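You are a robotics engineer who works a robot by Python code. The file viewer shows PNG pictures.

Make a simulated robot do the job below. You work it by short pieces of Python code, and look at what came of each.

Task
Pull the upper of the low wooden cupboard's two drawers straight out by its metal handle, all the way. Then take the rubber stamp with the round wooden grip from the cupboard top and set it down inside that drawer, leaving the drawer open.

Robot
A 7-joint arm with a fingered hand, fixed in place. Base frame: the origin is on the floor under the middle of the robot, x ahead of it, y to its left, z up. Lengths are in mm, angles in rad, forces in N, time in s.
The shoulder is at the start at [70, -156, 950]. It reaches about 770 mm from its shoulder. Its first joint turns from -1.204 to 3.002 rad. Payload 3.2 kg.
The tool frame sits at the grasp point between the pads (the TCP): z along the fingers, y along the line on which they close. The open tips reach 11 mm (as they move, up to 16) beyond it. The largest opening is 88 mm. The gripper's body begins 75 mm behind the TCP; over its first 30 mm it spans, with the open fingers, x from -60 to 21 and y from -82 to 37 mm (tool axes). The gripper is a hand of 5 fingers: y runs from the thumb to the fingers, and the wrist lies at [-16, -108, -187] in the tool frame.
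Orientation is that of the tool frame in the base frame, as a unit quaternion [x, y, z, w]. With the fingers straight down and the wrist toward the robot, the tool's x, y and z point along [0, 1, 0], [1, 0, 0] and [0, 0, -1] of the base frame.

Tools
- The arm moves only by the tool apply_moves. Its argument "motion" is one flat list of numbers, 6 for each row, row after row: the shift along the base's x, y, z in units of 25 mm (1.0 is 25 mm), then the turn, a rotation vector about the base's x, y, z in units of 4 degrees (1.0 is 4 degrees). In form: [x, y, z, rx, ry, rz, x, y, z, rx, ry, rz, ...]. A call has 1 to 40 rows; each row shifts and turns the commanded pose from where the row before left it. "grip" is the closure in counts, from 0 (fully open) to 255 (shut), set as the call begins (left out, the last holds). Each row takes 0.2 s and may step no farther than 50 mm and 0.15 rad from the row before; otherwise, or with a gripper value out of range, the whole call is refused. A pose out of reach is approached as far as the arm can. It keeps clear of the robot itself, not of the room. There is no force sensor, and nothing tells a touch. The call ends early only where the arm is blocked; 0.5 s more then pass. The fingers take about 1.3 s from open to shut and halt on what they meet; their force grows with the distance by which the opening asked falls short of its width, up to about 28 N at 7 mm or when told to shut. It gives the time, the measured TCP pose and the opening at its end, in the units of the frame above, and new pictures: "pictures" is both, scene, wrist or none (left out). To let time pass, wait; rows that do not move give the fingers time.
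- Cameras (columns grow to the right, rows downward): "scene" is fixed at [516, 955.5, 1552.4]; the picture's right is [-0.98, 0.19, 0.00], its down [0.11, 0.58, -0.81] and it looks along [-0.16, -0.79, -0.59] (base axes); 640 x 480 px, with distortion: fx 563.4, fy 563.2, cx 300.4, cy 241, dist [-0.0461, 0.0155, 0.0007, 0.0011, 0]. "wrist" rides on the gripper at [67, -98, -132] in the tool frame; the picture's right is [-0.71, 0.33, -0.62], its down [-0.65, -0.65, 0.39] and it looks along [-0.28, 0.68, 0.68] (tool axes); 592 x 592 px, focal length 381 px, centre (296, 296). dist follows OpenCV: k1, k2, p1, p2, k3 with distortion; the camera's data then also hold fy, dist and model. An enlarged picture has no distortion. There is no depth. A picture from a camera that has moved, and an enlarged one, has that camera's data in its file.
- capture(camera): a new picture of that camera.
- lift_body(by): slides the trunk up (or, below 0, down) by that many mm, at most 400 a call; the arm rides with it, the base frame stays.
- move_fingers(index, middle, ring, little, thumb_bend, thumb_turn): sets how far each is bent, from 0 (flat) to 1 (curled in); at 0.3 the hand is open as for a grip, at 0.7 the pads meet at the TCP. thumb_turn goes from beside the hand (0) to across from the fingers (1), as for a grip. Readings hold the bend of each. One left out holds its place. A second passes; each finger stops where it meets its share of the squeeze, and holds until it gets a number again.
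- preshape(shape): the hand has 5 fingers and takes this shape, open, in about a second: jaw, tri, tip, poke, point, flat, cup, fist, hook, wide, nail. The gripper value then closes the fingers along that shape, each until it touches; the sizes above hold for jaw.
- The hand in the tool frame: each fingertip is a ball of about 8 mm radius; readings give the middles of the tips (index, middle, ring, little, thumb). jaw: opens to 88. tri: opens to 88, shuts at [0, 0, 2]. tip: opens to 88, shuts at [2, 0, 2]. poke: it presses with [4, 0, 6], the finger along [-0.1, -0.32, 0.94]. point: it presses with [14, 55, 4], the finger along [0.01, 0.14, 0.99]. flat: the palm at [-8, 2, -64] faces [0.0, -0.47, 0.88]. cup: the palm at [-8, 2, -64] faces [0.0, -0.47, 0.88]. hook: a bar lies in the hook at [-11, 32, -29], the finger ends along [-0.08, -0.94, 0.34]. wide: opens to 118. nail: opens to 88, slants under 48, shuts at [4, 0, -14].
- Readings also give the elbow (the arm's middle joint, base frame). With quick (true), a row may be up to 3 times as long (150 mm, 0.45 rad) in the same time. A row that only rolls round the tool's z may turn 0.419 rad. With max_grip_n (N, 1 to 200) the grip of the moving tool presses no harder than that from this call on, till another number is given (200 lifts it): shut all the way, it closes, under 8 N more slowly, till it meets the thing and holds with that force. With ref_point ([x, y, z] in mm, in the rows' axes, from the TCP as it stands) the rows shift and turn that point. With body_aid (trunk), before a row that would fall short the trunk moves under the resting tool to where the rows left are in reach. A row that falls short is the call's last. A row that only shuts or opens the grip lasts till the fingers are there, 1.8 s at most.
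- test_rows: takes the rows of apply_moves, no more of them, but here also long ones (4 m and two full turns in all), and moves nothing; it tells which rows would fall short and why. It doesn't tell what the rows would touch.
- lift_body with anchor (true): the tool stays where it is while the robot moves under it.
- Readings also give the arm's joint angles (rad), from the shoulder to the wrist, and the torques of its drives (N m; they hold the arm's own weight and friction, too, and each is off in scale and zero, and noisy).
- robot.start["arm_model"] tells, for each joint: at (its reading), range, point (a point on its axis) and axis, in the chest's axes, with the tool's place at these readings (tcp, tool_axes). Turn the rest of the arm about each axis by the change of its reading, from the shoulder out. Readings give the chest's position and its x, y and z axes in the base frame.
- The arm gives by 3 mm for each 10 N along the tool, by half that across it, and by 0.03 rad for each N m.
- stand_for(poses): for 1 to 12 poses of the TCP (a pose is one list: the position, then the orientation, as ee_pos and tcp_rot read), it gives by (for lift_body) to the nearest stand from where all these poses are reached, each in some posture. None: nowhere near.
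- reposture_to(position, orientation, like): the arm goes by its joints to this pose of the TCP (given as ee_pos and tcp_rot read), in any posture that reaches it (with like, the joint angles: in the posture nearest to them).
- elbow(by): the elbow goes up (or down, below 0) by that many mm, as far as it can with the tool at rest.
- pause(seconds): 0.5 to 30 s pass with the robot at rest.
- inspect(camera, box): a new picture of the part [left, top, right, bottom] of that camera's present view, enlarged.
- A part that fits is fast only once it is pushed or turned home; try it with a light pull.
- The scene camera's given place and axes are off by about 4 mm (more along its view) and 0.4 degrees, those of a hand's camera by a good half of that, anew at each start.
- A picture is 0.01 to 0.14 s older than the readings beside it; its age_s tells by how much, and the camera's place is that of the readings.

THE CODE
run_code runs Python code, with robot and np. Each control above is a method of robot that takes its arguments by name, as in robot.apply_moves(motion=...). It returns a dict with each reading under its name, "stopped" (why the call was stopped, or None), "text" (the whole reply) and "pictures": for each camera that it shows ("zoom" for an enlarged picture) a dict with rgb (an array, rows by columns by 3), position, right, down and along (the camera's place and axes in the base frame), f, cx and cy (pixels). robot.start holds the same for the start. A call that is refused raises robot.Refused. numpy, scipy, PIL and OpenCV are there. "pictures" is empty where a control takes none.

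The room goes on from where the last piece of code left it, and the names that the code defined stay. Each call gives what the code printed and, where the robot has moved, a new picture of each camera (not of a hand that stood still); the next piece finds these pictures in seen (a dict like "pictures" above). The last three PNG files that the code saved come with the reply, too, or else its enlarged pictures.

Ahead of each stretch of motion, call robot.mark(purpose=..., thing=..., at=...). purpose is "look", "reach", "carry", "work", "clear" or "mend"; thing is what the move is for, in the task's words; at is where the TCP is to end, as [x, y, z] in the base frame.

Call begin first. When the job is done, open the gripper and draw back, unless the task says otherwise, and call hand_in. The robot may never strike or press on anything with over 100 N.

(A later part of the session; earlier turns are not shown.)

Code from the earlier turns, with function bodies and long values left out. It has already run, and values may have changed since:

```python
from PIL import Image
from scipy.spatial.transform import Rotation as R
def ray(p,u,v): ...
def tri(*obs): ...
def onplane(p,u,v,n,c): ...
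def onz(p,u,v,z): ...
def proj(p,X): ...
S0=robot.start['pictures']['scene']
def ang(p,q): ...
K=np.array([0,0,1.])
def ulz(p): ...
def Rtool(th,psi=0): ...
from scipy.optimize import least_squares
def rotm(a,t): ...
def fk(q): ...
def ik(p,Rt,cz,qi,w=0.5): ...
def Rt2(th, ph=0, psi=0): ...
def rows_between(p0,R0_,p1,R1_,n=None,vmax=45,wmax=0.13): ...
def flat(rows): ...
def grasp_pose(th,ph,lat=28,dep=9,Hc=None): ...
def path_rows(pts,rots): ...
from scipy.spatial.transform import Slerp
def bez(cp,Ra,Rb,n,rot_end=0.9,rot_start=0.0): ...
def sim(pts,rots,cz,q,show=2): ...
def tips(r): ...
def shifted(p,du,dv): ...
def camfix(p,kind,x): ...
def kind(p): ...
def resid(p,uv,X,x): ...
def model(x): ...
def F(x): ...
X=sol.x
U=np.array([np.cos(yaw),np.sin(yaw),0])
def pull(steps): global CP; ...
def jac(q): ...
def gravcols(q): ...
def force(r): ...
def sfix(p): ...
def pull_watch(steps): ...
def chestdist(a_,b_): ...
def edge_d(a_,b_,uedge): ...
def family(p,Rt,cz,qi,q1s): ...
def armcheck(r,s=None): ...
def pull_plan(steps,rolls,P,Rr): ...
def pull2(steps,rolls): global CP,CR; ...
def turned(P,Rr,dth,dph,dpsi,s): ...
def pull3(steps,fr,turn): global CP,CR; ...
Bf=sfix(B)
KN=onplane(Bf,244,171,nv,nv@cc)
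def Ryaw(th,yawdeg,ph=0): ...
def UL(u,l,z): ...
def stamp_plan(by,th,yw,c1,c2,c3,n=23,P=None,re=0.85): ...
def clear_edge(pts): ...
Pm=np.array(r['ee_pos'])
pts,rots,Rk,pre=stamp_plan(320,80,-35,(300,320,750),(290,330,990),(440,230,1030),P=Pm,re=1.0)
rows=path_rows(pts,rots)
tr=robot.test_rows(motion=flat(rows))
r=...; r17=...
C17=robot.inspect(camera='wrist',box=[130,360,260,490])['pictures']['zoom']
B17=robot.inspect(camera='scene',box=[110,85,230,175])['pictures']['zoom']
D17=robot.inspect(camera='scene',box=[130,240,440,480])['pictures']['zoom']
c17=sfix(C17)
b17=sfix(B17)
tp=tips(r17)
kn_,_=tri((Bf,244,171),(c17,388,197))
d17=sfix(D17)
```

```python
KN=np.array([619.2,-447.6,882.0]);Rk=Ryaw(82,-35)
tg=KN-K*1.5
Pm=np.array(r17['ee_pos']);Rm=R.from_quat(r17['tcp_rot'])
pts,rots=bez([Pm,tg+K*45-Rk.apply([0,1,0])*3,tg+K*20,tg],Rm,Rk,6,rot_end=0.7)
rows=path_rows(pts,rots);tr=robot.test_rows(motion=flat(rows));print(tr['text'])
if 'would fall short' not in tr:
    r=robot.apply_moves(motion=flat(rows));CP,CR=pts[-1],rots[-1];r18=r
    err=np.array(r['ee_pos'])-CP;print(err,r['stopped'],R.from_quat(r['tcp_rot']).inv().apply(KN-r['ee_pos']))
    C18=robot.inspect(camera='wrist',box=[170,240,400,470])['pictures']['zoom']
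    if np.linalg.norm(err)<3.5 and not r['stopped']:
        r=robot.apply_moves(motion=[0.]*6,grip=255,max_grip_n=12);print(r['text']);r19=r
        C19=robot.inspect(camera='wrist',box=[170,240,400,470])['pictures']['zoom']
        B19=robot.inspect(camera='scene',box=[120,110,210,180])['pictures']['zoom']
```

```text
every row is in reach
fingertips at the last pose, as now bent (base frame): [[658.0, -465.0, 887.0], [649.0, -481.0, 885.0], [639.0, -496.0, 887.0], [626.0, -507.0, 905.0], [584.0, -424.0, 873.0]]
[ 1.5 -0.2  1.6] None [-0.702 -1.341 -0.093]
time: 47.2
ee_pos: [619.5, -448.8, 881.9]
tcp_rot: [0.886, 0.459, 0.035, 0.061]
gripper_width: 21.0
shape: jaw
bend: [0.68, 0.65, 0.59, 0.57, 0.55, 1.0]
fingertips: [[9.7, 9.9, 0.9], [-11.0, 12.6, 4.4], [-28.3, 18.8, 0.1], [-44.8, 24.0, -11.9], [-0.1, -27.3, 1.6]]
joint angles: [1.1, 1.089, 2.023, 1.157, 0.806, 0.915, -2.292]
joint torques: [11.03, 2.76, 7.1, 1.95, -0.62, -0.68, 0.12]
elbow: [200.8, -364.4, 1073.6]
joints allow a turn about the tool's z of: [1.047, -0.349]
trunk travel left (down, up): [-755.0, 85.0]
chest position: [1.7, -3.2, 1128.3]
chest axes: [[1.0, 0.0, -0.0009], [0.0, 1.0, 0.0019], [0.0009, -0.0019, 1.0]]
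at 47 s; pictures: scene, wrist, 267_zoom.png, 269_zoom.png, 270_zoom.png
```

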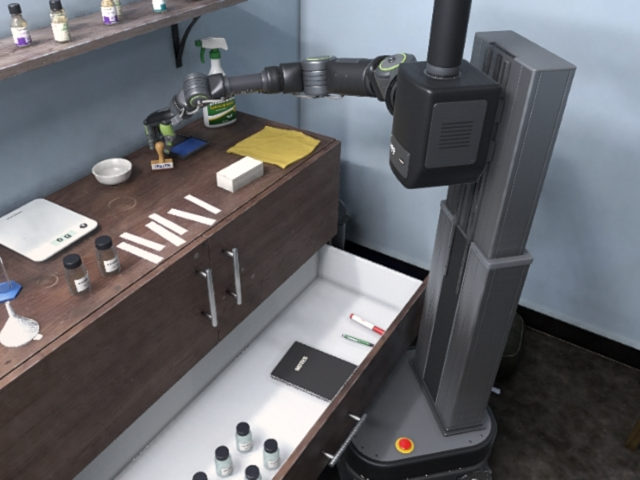

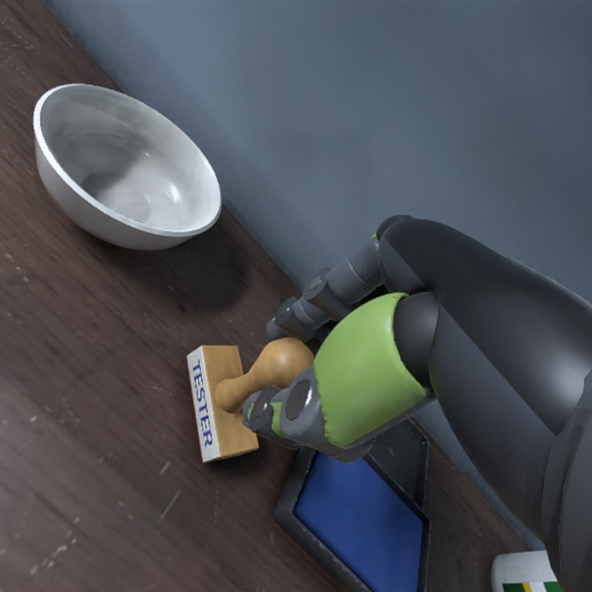

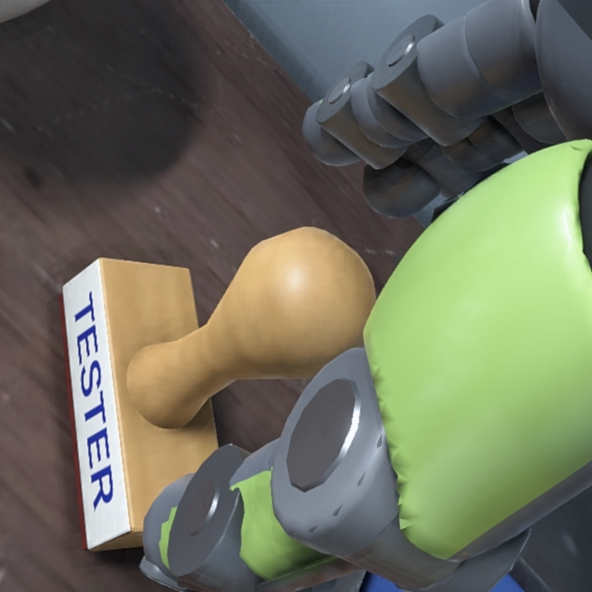

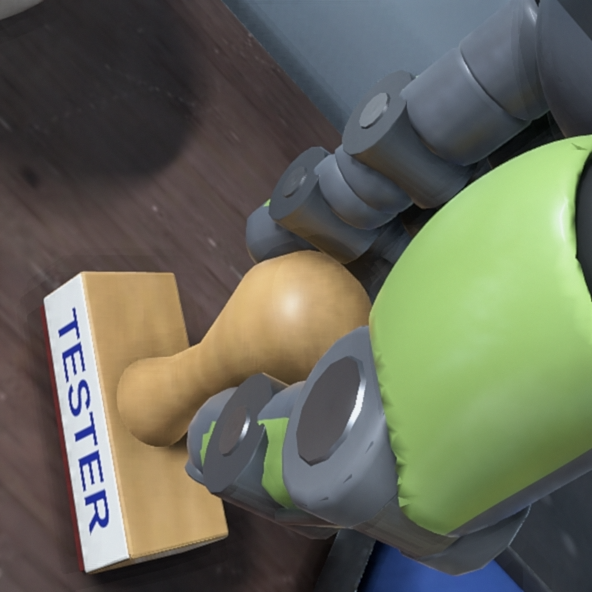

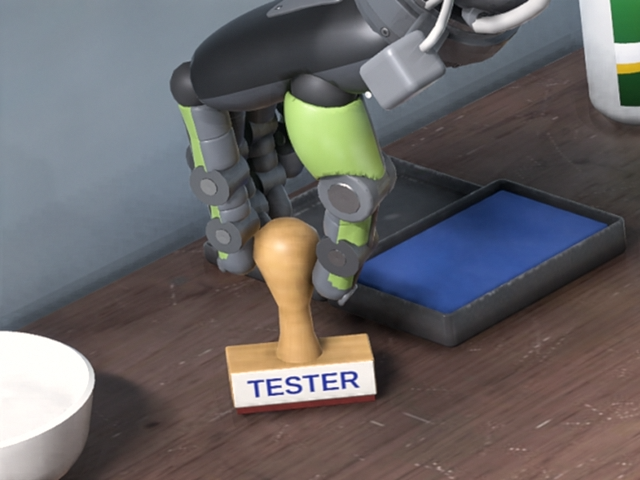

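```python
b19=sfix(B19);c19=sfix(C19);P19=np.array(r19['ee_pos']);R19=R.from_quat(r19['tcp_rot'])
ST={}
for nm,a_,b_ in[('TL',(229,374),(82,272)),('TR',(373,360),(129,558)),('BR',(368,333),(228,536)),('BL',(226,347),(174,273)),('botR',(375,400),(83,570))]:
    x,er=tri((b19,*a_),(c19,*b_));ST[nm]=R19.inv().apply(x-P19);print(nm,x,er)
SPOT=UL(300,287,0)
Rp=Ryaw(82,-32)
hov=SPOT+K*625
pts,rots=bez([CP,CP+K*130,UL(560,170,1010),UL(270,290,1060),UL(290,320,900),hov+K*120,hov],CR,Rp,25,rot_end=0.9,rot_start=0.1)
# gentler start
rows=path_rows(pts,rots);print(max(np.linalg.norm(x[:3]) for x in rows))
print(robot.test_rows(motion=flat(rows))['text'])
print([ulz(p).round().tolist() for p in pts])
q=sim(pts,rots,1128,np.array(r19['joint angles']),show=3)
```

```text
TL [ 642.158 -429.696  839.774] [0.384 0.384]
TR [ 586.92  -434.443  837.772] [0.589 0.589]
BR [ 588.633 -457.365  838.178] [0.699 0.699]
BL [ 643.761 -452.177  840.328] [0.593 0.593]
botR [ 588.56  -436.117  819.112] [0.643 0.643]
1.4150921054609022
every row is in reach
fingertips at the last pose, as now bent (base frame): [[429.0, -6.0, 627.0], [422.0, -24.0, 625.0], [417.0, -42.0, 628.0], [411.0, -57.0, 642.0], [392.0, 6.0, 621.0]]
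[[755.0, 117.0, 880.0], [754.0, 118.0, 895.0], [745.0, 120.0, 921.0], [722.0, 127.0, 947.0], [693.0, 136.0, 965.0], [662.0, 147.0, 977.0], [629.0, 158.0, 986.0], [597.0, 170.0, 992.0], [564.0, 182.0, 995.0], [531.0, 195.0, 996.0], [498.0, 208.0, 994.0], [465.0, 221.0, 989.0], [434.0, 235.0, 981.0], [403.0, 248.0, 969.0], [375.0, 260.0, 952.0], [350.0, 272.0, 930.0], [330.0, 281.0, 902.0], [316.0, 288.0, 871.0], [306.0, 292.0, 837.0], [301.0, 293.0, 802.0], [299.0, 293.0, 766.0], [299.0, 292.0, 731.0], [299.0, 290.0, 696.0], [300.0, 288.0, 660.0], [300.0, 287.0, 637.0], [300.0, 287.0, 625.0]]
0 [755. 117. 880.] [ 1.1   1.08  2.02  1.15  0.81  0.91 -2.3 ] 0.0 elbow [ 397. -118. 1076.] wrist [ 627.   79. 1051.]
3 [722. 127. 947.] [ 1.17  1.19  2.06  1.39  0.82  1.11 -2.25] 0.0 elbow [ 394. -139. 1095.] wrist [ 594.   89. 1117.]
6 [629. 158. 986.] [ 1.2   1.27  2.08  1.8   0.8   1.37 -2.03] 0.0 elbow [ 388. -158. 1106.] wrist [ 502.  119. 1156.]
9 [531. 195. 996.] [ 1.22  1.2   2.08  2.09  0.77  1.64 -1.81] 0.0 elbow [ 394. -142. 1103.] wrist [ 403.  155. 1166.]
12 [434. 235. 981.] [ 1.23  0.97  2.    2.24  0.69  1.9  -1.57] 0.0 elbow [ 404.  -87. 1085.] wrist [ 306.  193. 1151.]
15 [350. 272. 930.] [ 1.27  0.69  1.74  2.22  0.62  2.01 -1.28] 0.0 elbow [ 398.  -17. 1070.] wrist [ 223.  229. 1100.]
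18 [306. 292. 837.] [ 1.13  0.51  1.53  2.07  0.42  1.94 -1.12] 0.0 elbow [ 375.   16. 1029.] wrist [ 180.  248. 1007.]
21 [299. 292. 731.] [ 0.99  0.43  1.37  1.83  0.26  1.74 -1.01] 0.0 elbow [353.  20. 993.] wrist [173. 247. 901.]
24 [300. 287. 637.] [ 0.85  0.32  1.28  1.51  0.15  1.53 -0.92] 0.0 elbow [323.  27. 961.] wrist [174. 242. 807.]
25 [300. 287. 625.] [ 0.83  0.3   1.27  1.45  0.14  1.5  -0.91] 0.0 elbow [318.  29. 957.] wrist [174. 242. 795.]
at 47 s; pictures: scene, wrist
```

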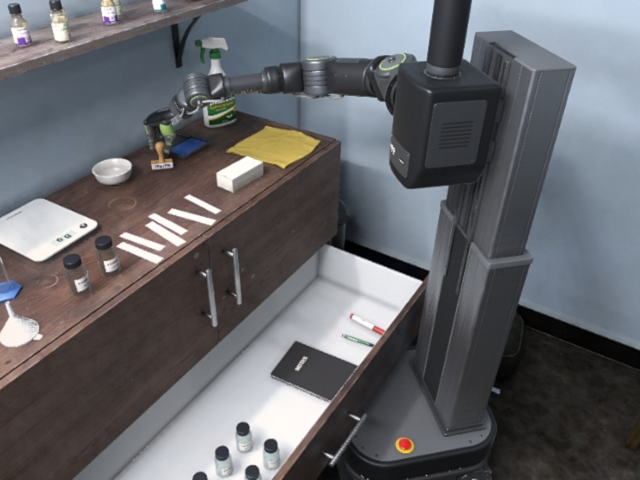

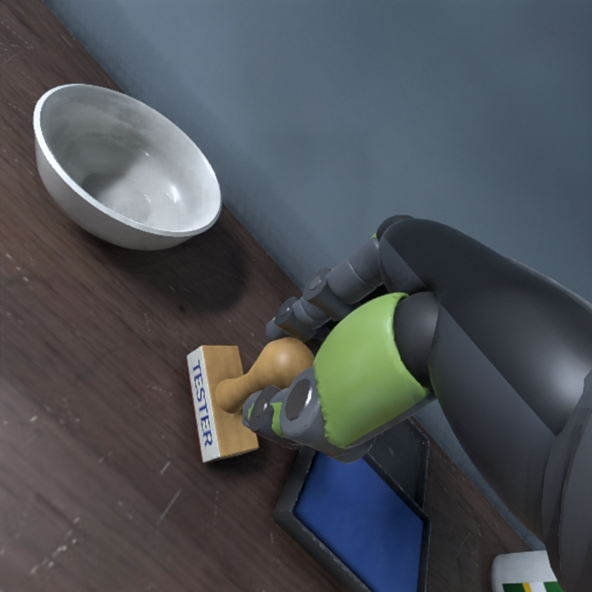

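```python
SPOT=UL(285,290,0);Rp=Ryaw(82,-14);hov=SPOT+K*625
pts,rots=bez([CP,CP+K*120,UL(560,170,990),UL(250,300,1040),UL(275,325,890),hov+K*120,hov],CR,Rp,26,rot_end=0.6,rot_start=0.08)
rows=path_rows(pts,rots)
r0=rows[0];rows=[[x*0.3 for x in r0],[x*0.7 for x in r0]]+rows[1:]
print([ulz(p).round().tolist() for p in pts[8:20]])
q=sim(pts,rots,1128,np.array(r19['joint angles']),show=3)
tr=robot.test_rows(motion=flat(rows));print(tr['text'])
if 'would fall short' not in tr:
    robot.mark(purpose='carry',thing='rubber stamp',at=[float(x) for x in SPOT+K*362])
    r=robot.apply_moves(motion=flat(rows));CP,CR=pts[-1],rots[-1];print(r['text'],r['stopped']);r20=r
    print(np.array(r['ee_pos'])-CP,ulz(r['elbow']))
    C20=robot.inspect(camera='wrist',box=[170,240,400,470])['pictures']['zoom']
```

```text
[[568.0, 181.0, 981.0], [536.0, 193.0, 981.0], [505.0, 206.0, 980.0], [474.0, 218.0, 977.0], [443.0, 231.0, 971.0], [413.0, 243.0, 963.0], [384.0, 256.0, 951.0], [357.0, 268.0, 935.0], [333.0, 278.0, 914.0], [314.0, 287.0, 888.0], [300.0, 293.0, 858.0], [291.0, 296.0, 826.0]]
0 [755. 117. 880.] [ 1.1   1.08  2.02  1.15  0.81  0.91 -2.3 ] 0.0 elbow [ 397. -118. 1076.] wrist [ 627.   79. 1051.]
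3 [721. 128. 941.] [ 1.16  1.19  2.06  1.4   0.82  1.1  -2.25] 0.0 elbow [ 394. -140. 1094.] wrist [ 593.   88. 1111.]
6 [631. 158. 973.] [ 1.16  1.32  2.07  1.81  0.84  1.27 -2.1 ] 0.0 elbow [ 384. -168. 1107.] wrist [ 507.  108. 1144.]
9 [536. 193. 981.] [ 1.17  1.31  2.07  2.11  0.81  1.43 -1.94] 0.0 elbow [ 385. -166. 1107.] wrist [ 417.  132. 1151.]
12 [443. 231. 971.] [ 1.17  1.16  2.03  2.31  0.73  1.6  -1.78] 0.0 elbow [ 396. -133. 1092.] wrist [ 330.  159. 1142.]
15 [357. 268. 935.] [ 1.13  0.91  1.88  2.37  0.56  1.74 -1.63] 0.0 elbow [ 400.  -74. 1062.] wrist [ 251.  187. 1105.]
18 [300. 293. 858.] [ 1.03  0.67  1.66  2.25  0.3   1.77 -1.46] 0.0 elbow [ 382.  -27. 1021.] wrist [ 194.  211. 1029.]
21 [284. 297. 759.] [ 0.9   0.58  1.49  2.03  0.09  1.62 -1.34] 0.0 elbow [362. -20. 987.] wrist [178. 215. 929.]
24 [285. 291. 659.] [ 0.77  0.49  1.38  1.72 -0.06  1.41 -1.2 ] 0.0 elbow [337. -16. 958.] wrist [179. 209. 829.]
26 [285. 290. 625.] [ 0.73  0.44  1.35  1.58 -0.1   1.33 -1.16] 0.0 elbow [325. -10. 948.] wrist [179. 208. 795.]
every row is in reach
fingertips at the last pose, as now bent (base frame): [[419.0, 11.0, 627.0], [418.0, -8.0, 624.0], [419.0, -27.0, 628.0], [418.0, -43.0, 642.0], [380.0, 11.0, 621.0]]
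time: 53.8
ee_pos: [408.3, 3.1, 628.5]
tcp_rot: [0.786, 0.614, 0.044, 0.055]
gripper_width: 5.5
shape: jaw
bend: [0.7, 0.7, 0.71, 0.72, 0.55, 1.0]
fingertips: [[9.2, 6.9, 1.2], [-8.6, 6.7, 4.6], [-27.5, 2.0, -0.1], [-44.0, 3.5, -13.0], [-0.5, -25.9, 2.7]]
joint angles: [0.709, 0.445, 1.388, 1.587, -0.113, 1.33, -1.178]
joint torques: [8.01, -2.34, 4.4, 3.96, -0.95, 0.28, 0.16]
elbow: [219.9, -237.6, 946.5]
joints allow a turn about the tool's z of: [1.571, -3.665]
trunk travel left (down, up): [-755.0, 85.0]
chest position: [-0.2, -1.1, 1130.0]
chest axes: [[1.0, 0.0, -0.0004], [0.0, 1.0, 0.0008], [0.0004, -0.0008, 1.0]] None
[ 1.738 -2.564  3.5  ] [323.431 -14.209 946.5  ]
at 54 s; pictures: scene, wrist, 276_zoom.png
```

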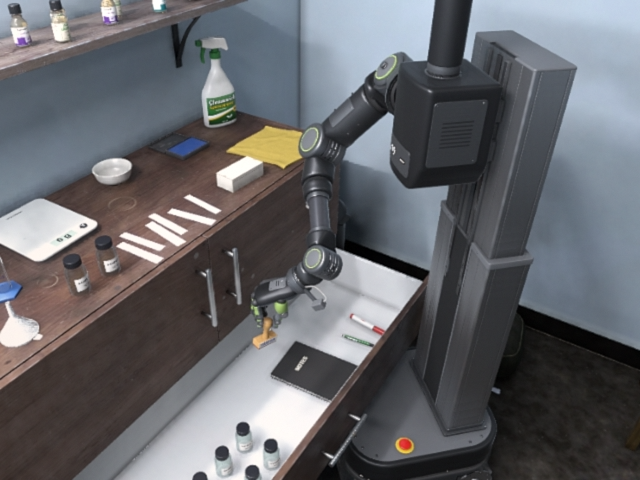

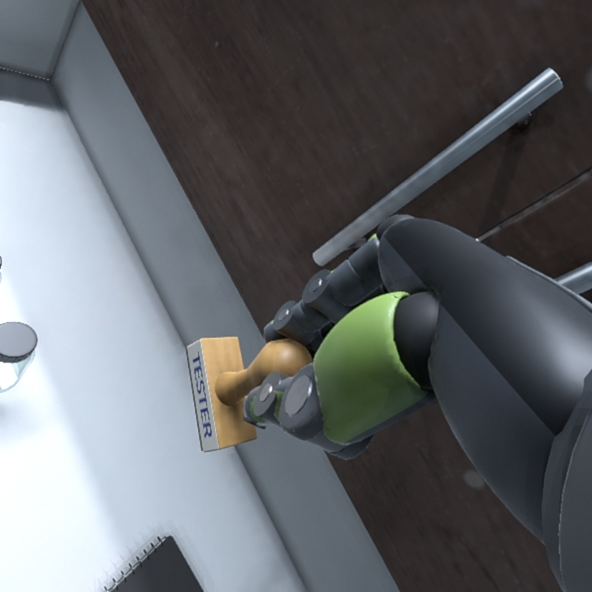

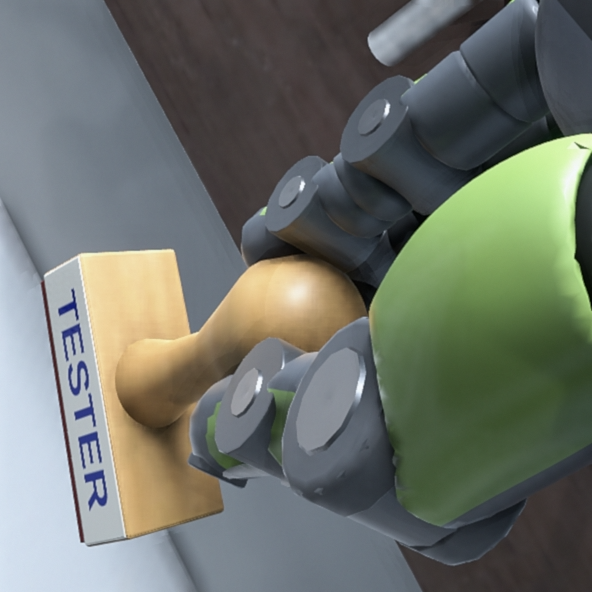

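```python
W20=seen['wrist']
B20=robot.inspect(camera='scene',box=[230,295,310,355])['pictures']['zoom']
N20=robot.inspect(camera='wrist',box=[90,490,210,592])['pictures']['zoom']
N20s=robot.inspect(camera='scene',box=[255,335,345,402])['pictures']['zoom']
```

```text
at 54 s; pictures: 278_zoom.png, 279_zoom.png, 280_zoom.png
```

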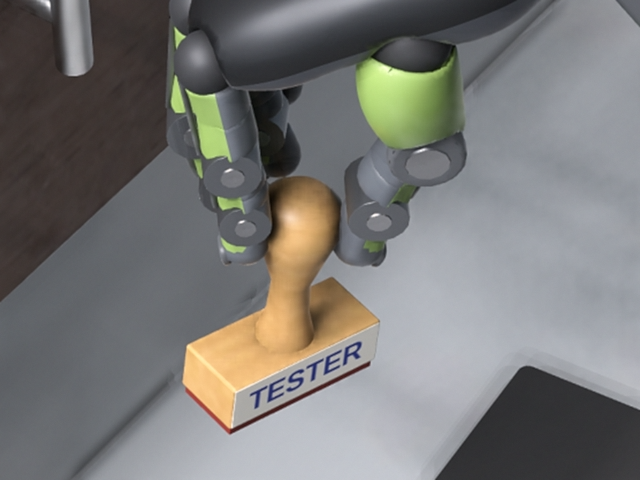

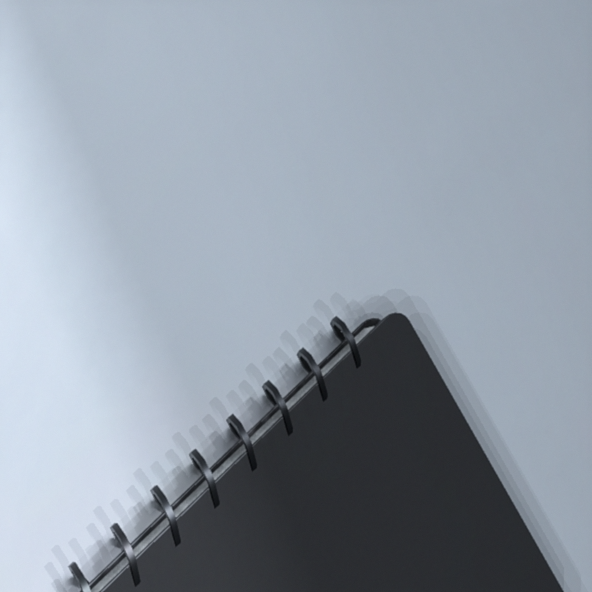

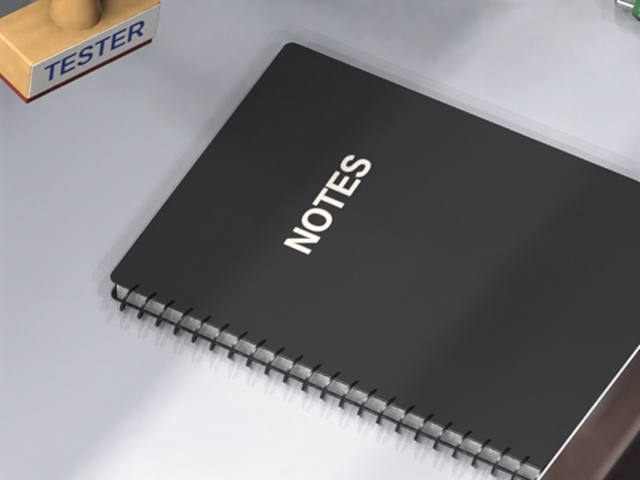

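```python
n20=sfix(N20);n20s=sfix(N20s);b20=sfix(B20);c20=sfix(C20)
xt,er=tri((n20s,108,279),(n20,399,309));print('nb top corner',xt,ulz(xt),er)
xb,er=tri((n20s,109,297),(n20,374,315));print('nb bottom corner',xb,ulz(xb),er)
o,dv=ray(n20s,109,298);tt=((xt-o)[:2]@dv[:2])/(dv[:2]@dv[:2]);print('below top corner',o+tt*dv)
P20=np.array(r20['ee_pos']);R20=R.from_quat(r20['tcp_rot']);Q={}
for nm,a_,b_ in[('TL',(236,393),(79,254)),('TR',(379,322),(125,538)),('BR',(333,278),(224,511)),('BL',(187,346),(173,250)),('botR',(370,364),(81,543)),('botL',(229,433),(41,283))]:
    x,er=tri((b20,*a_),(c20,*b_));Q[nm]=x;print(nm,x-P20,er)
# fit the known block to both pictures
blk=dict(TL=[28,11.7,17.5],TR=[-28,11.7,17.5],BR=[-28,-11.7,17.5],BL=[28,-11.7,17.5],botR=[-27,10.7,0],botL=[27,10.7,0],botBL=[27,-10.7,0],knob=[0,0,62.5])
def fit_stamp(obs,c0,yaw0):
    def f(x):
        Rs=R.from_rotvec(x[3:6]);return np.concatenate([resid(p,uv,x[:3]+Rs.apply(blk[n]),X) for n,p,uv in obs])
    s=least_squares(f,np.r_[c0,0,0,yaw0]);return s.x[:3],R.from_rotvec(s.x[3:6]),np.abs(s.fun).max()
obs=[('TL',B20,(236,393)),('TR',B20,(379,322)),('BR',B20,(333,278)),('BL',B20,(187,346)),('botR',B20,(370,364)),('botL',B20,(229,433)),('botBL',B20,(185,388)),('knob',B20,(301,216)),
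('TL',C20,(79,254)),('TR',C20,(125,538)),('BR',C20,(224,511)),('BL',C20,(173,250)),('botR',C20,(81,543)),('botL',C20,(41,283))]
sc,sR,mx=fit_stamp(obs,P20-K*62,0.4);up=sR.apply([0,0,1]);print(sc-P20,up,np.degrees(np.arccos(up[2])),mx,'knob in tool',R20.inv().apply(sc+up*62.5-P20))
```

```text
nb top corner [ 385.851 -103.105  320.232] [346.786 198.118 320.232] [0.305 0.305]
nb bottom corner [ 385.757 -102.801  309.833] [346.506 198.268 309.833] [0.343 0.343]
below top corner [ 386.018 -103.126  309.201]
TL [ 16.042  29.573 -40.59 ] [0.193 0.193]
TR [-30.858   2.752 -47.528] [0.468 0.468]
BR [-19.877 -17.48  -46.522] [0.201 0.201]
BL [ 27.7     9.017 -39.894] [0.446 0.446]
botR [-27.721   2.792 -64.662] [0.414 0.414]
botL [ 18.423  28.305 -58.706] [0.586 0.586]
[  0.773   6.242 -61.201] [-0.145 -0.044  0.988] 8.723166494499047 0.9291191164073922 knob in tool [ 1.402 -8.74  -1.82 ]
at 54 s; pictures: none, as the robot has not moved
```

```python
sc_t=R20.inv().apply(sc-P20);up_t=R20.inv().apply(up)
r=robot.lift_body(by=-180);print(r['ee_pos'],r['stopped']);r21=r
Pm=np.array(r['ee_pos']);Rm=R.from_quat(r['tcp_rot'])
upw=Rm.apply(up_t);axv=np.cross(upw,K);Rl=R.from_rotvec(axv/np.linalg.norm(axv)*np.arcsin(np.linalg.norm(axv)))*Rm
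ZF=309.0
goal=UL(283,293,ZF+0.5)-Rl.apply(sc_t);print(goal,ulz(goal))
es=[0,.1,.3,.53,.73,.87,.955,1.0];rs=[0,.15,.45,.75,.95,1,1,1]
sl=Slerp([0,1],R.concatenate([Rm,Rl]));rots=[sl(x) for x in rs];b0=Pm+Rm.apply(sc_t);b1=goal+Rl.apply(sc_t)
pts=[b0+(b1-b0)*e_-rr.apply(sc_t) for e_,rr in zip(es,rots)]
rows=path_rows(pts,rots);tr=robot.test_rows(motion=flat(rows));print(tr['text'])
if 'would fall short' not in tr and not r['stopped']:
    r=robot.apply_moves(motion=flat(rows));CP,CR=pts[-1],rots[-1];print(r['text'],r['stopped']);r22=r
    print(np.array(r['ee_pos'])-CP,force(r21)[0],force(r)[0]);armcheck(r,354)
    C22=robot.inspect(camera='wrist',box=[170,240,400,470])['pictures']['zoom']
    uv=proj(sfix(S0),goal-K*25);B22=robot.inspect(camera='scene',box=[int(uv[0]-40),int(uv[1]-30),int(uv[0]+40),int(uv[1]+30)])['pictures']['zoom']
```

```text
[407.0, 3.9, 448.6] None
[415.395   5.64  370.378] [291.295 296.196 370.378]
every row is in reach
fingertips at the last pose, as now bent (base frame): [[427.0, 12.0, 367.0], [421.0, -6.0, 367.0], [411.0, -22.0, 371.0], [409.0, -36.0, 385.0], [393.0, 12.0, 367.0]]
time: 58.4
ee_pos: [415.2, 5.4, 369.9]
tcp_rot: [0.786, 0.617, -0.025, 0.027]
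gripper_width: 7.8
shape: jaw
bend: [0.7, 0.7, 0.71, 0.72, 0.55, 1.0]
fingertips: [[9.1, 8.2, 0.9], [-8.8, 7.9, 3.3], [-27.5, 2.0, -0.1], [-44.4, 2.6, -12.3], [-1.2, -24.4, 2.6]]
joint angles: [0.66, 0.232, 1.388, 1.133, 0.024, 1.101, -1.253]
joint torques: [8.49, -3.46, 3.92, 3.09, -0.46, -0.02, 0.03]
elbow: [219.4, -186.2, 749.7]
joints allow a turn about the tool's z of: [0.698, -1.92]
trunk travel left (down, up): [-575.0, 265.0]
chest position: [-0.3, -1.4, 949.9]
chest axes: [[1.0, 0.0, -0.0003], [0.0, 1.0, 0.0007], [0.0003, -0.0007, 1.0]] None
[-0.195 -0.24  -0.478] [-1.3  1.6  0.8] [-1.3  2.   0.2]
s 354 chest 103.0 159.0 edge 130.0
at 58 s; pictures: scene, wrist, 284_zoom.png, 285_zoom.png
```

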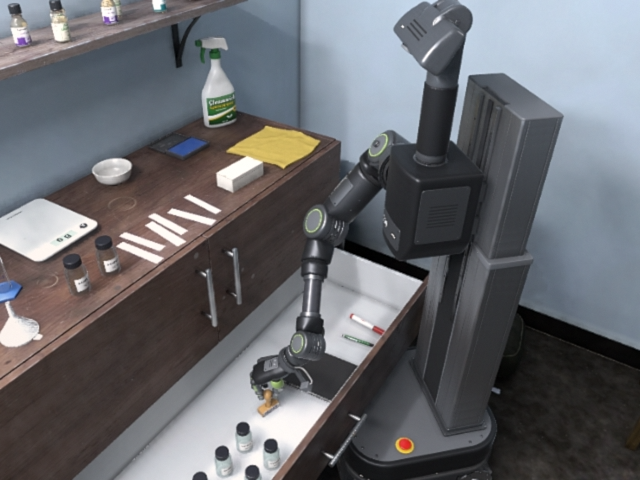

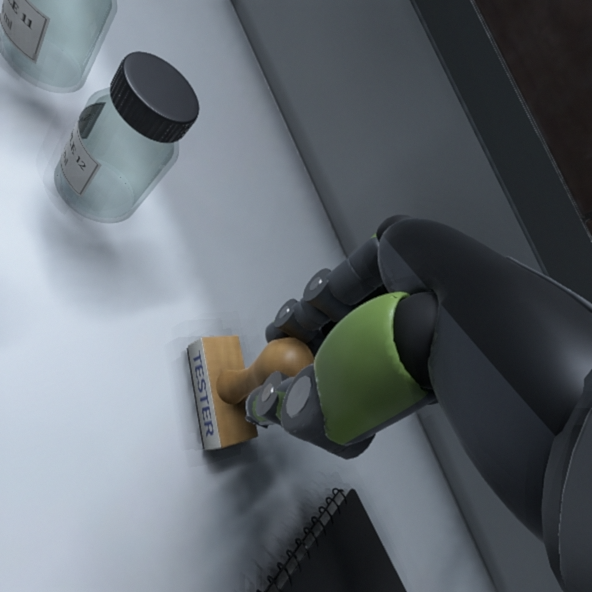

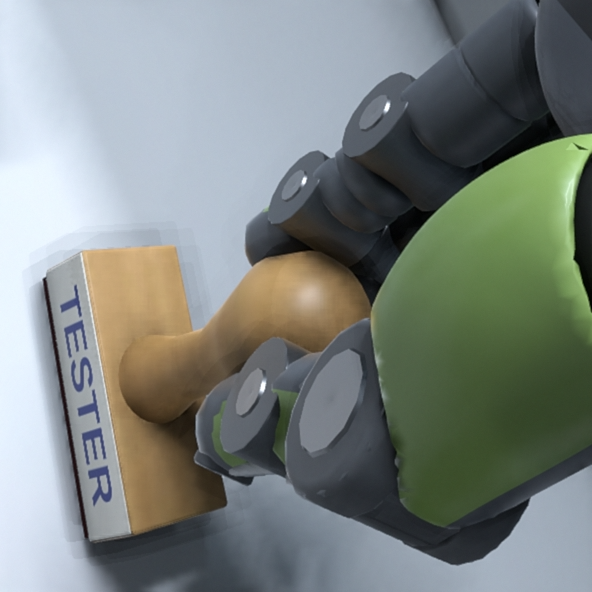

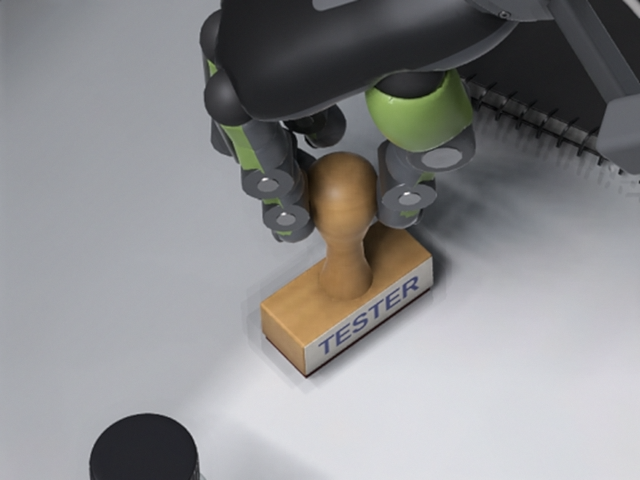

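```python
obs=[('TL',B22,(304,347)),('TR',B22,(432,256)),('BL',B22,(261,305)),('botR',B22,(430,290)),('botL',B22,(306,377)),('botBL',B22,(265,337)),('knob',B22,(343,187)),
('TL',C22,(82,251)),('TR',C22,(132,535)),('BR',C22,(228,506)),('BL',C22,(175,246)),('botR',C22,(85,538)),('botL',C22,(43,280))]
sc2,sR2,mx=fit_stamp(obs,goal-K*62,0.5);up2=sR2.apply([0,0,1]);tilt=np.degrees(np.arccos(up2[2]));print(sc2,ulz(sc2),tilt,mx)
if sc2[2]<311.5 and tilt<4:
    end=UL(245,300,620)
    robot.mark(purpose='clear',thing='rubber stamp',at=[float(x) for x in end])
    r=robot.apply_moves(motion=[0.]*6,grip=45);print(r['fingertips'],r['gripper_width'])
    if r['fingertips'][4][1]<-33 and min(r['fingertips'][0][1],r['fingertips'][1][1])>25:
        pts,rots=bez([CP,CP+K*120,CP+K*170-U*10,end],CR,CR,9)
        rows=path_rows(pts,rots);tr=robot.test_rows(motion=flat(rows));print(tr['text'])
        if 'would fall short' not in tr:
            r=robot.apply_moves(motion=flat(rows),grip=0);CP=pts[-1];print(r['text'],r['stopped'])
```

```text
[408.274   8.908 311.278] [283.935 293.51  311.278] 2.0557578216821066 1.2274912454206799
[[9.3, 42.5, 1.1], [-9.0, 42.8, 3.8], [-28.4, 43.2, -0.9], [-45.2, 41.0, -17.0], [0.0, -44.6, 1.4]] 72.5
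every row is in reach
fingertips at the last pose, as now bent (base frame): [[429.0, 40.0, 617.0], [425.0, 22.0, 616.0], [422.0, 4.0, 621.0], [415.0, -11.0, 639.0], [342.0, 52.0, 616.0]]
time: 62.4
ee_pos: [385.1, 40.8, 619.5]
tcp_rot: [0.786, 0.617, -0.025, 0.027]
gripper_width: 87.9
shape: jaw
bend: [0.3, 0.3, 0.3, 0.3, 0.3, 0.98]
fingertips: [[8.9, 50.4, -1.1], [-9.9, 51.1, 4.0], [-27.7, 52.8, -0.8], [-46.4, 47.2, -19.6], [0.3, -53.4, 2.0]]
joint angles: [0.935, 0.45, 1.599, 2.058, 0.312, 1.815, -1.435]
joint torques: [9.26, -2.64, 6.49, 3.62, -0.71, 0.22, 0.04]
elbow: [262.6, -241.0, 810.2]
joints allow a turn about the tool's z of: [4.712, -1.396]
trunk travel left (down, up): [-575.0, 265.0]
chest position: [0.0, -2.0, 948.9]
chest axes: [[1.0, 0.0, -0.0005], [0.0, 1.0, 0.0006], [0.0005, -0.0006, 1.0]] None
at 62 s; pictures: scene, wrist
```

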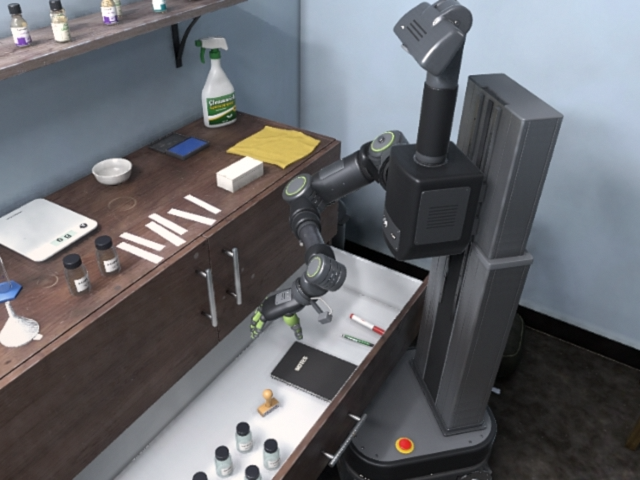

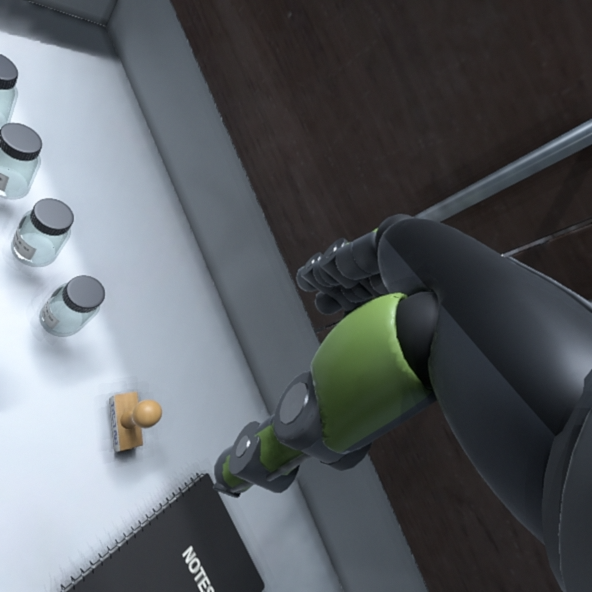

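```python
Af=robot.inspect(camera='scene',box=[290,395,400,480])['pictures']['zoom']
Df=robot.inspect(camera='scene',box=[170,300,420,480])['pictures']['zoom']
a_=S0['rgb'][0:360,0:330];b_=seen['scene']['rgb'][0:360,0:330]
Image.fromarray(np.hstack([a_,b_])).resize((1320,720),Image.LANCZOS).save('cmp.png')
Image.fromarray(Af['rgb']).save('handle.png');Image.fromarray(Df['rgb']).save('drawer.png')
```

```text
at 62 s; pictures: cmp.png, handle.png, drawer.png
```

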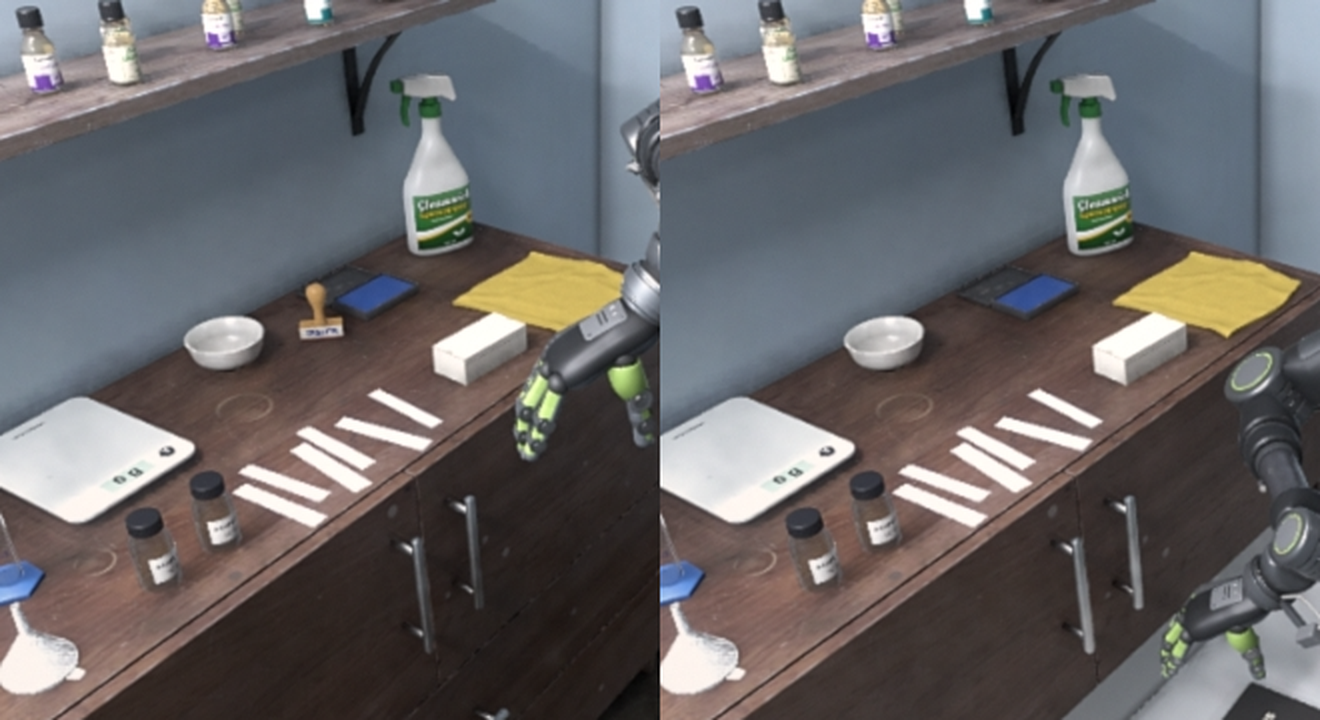

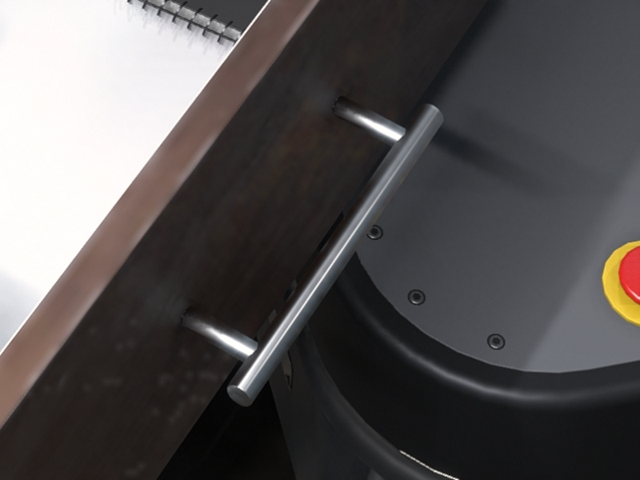

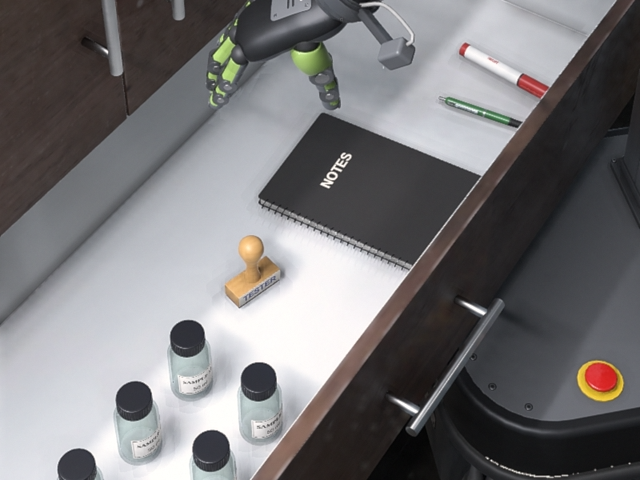

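Request:
hand_in()

```text
Handed in.
```

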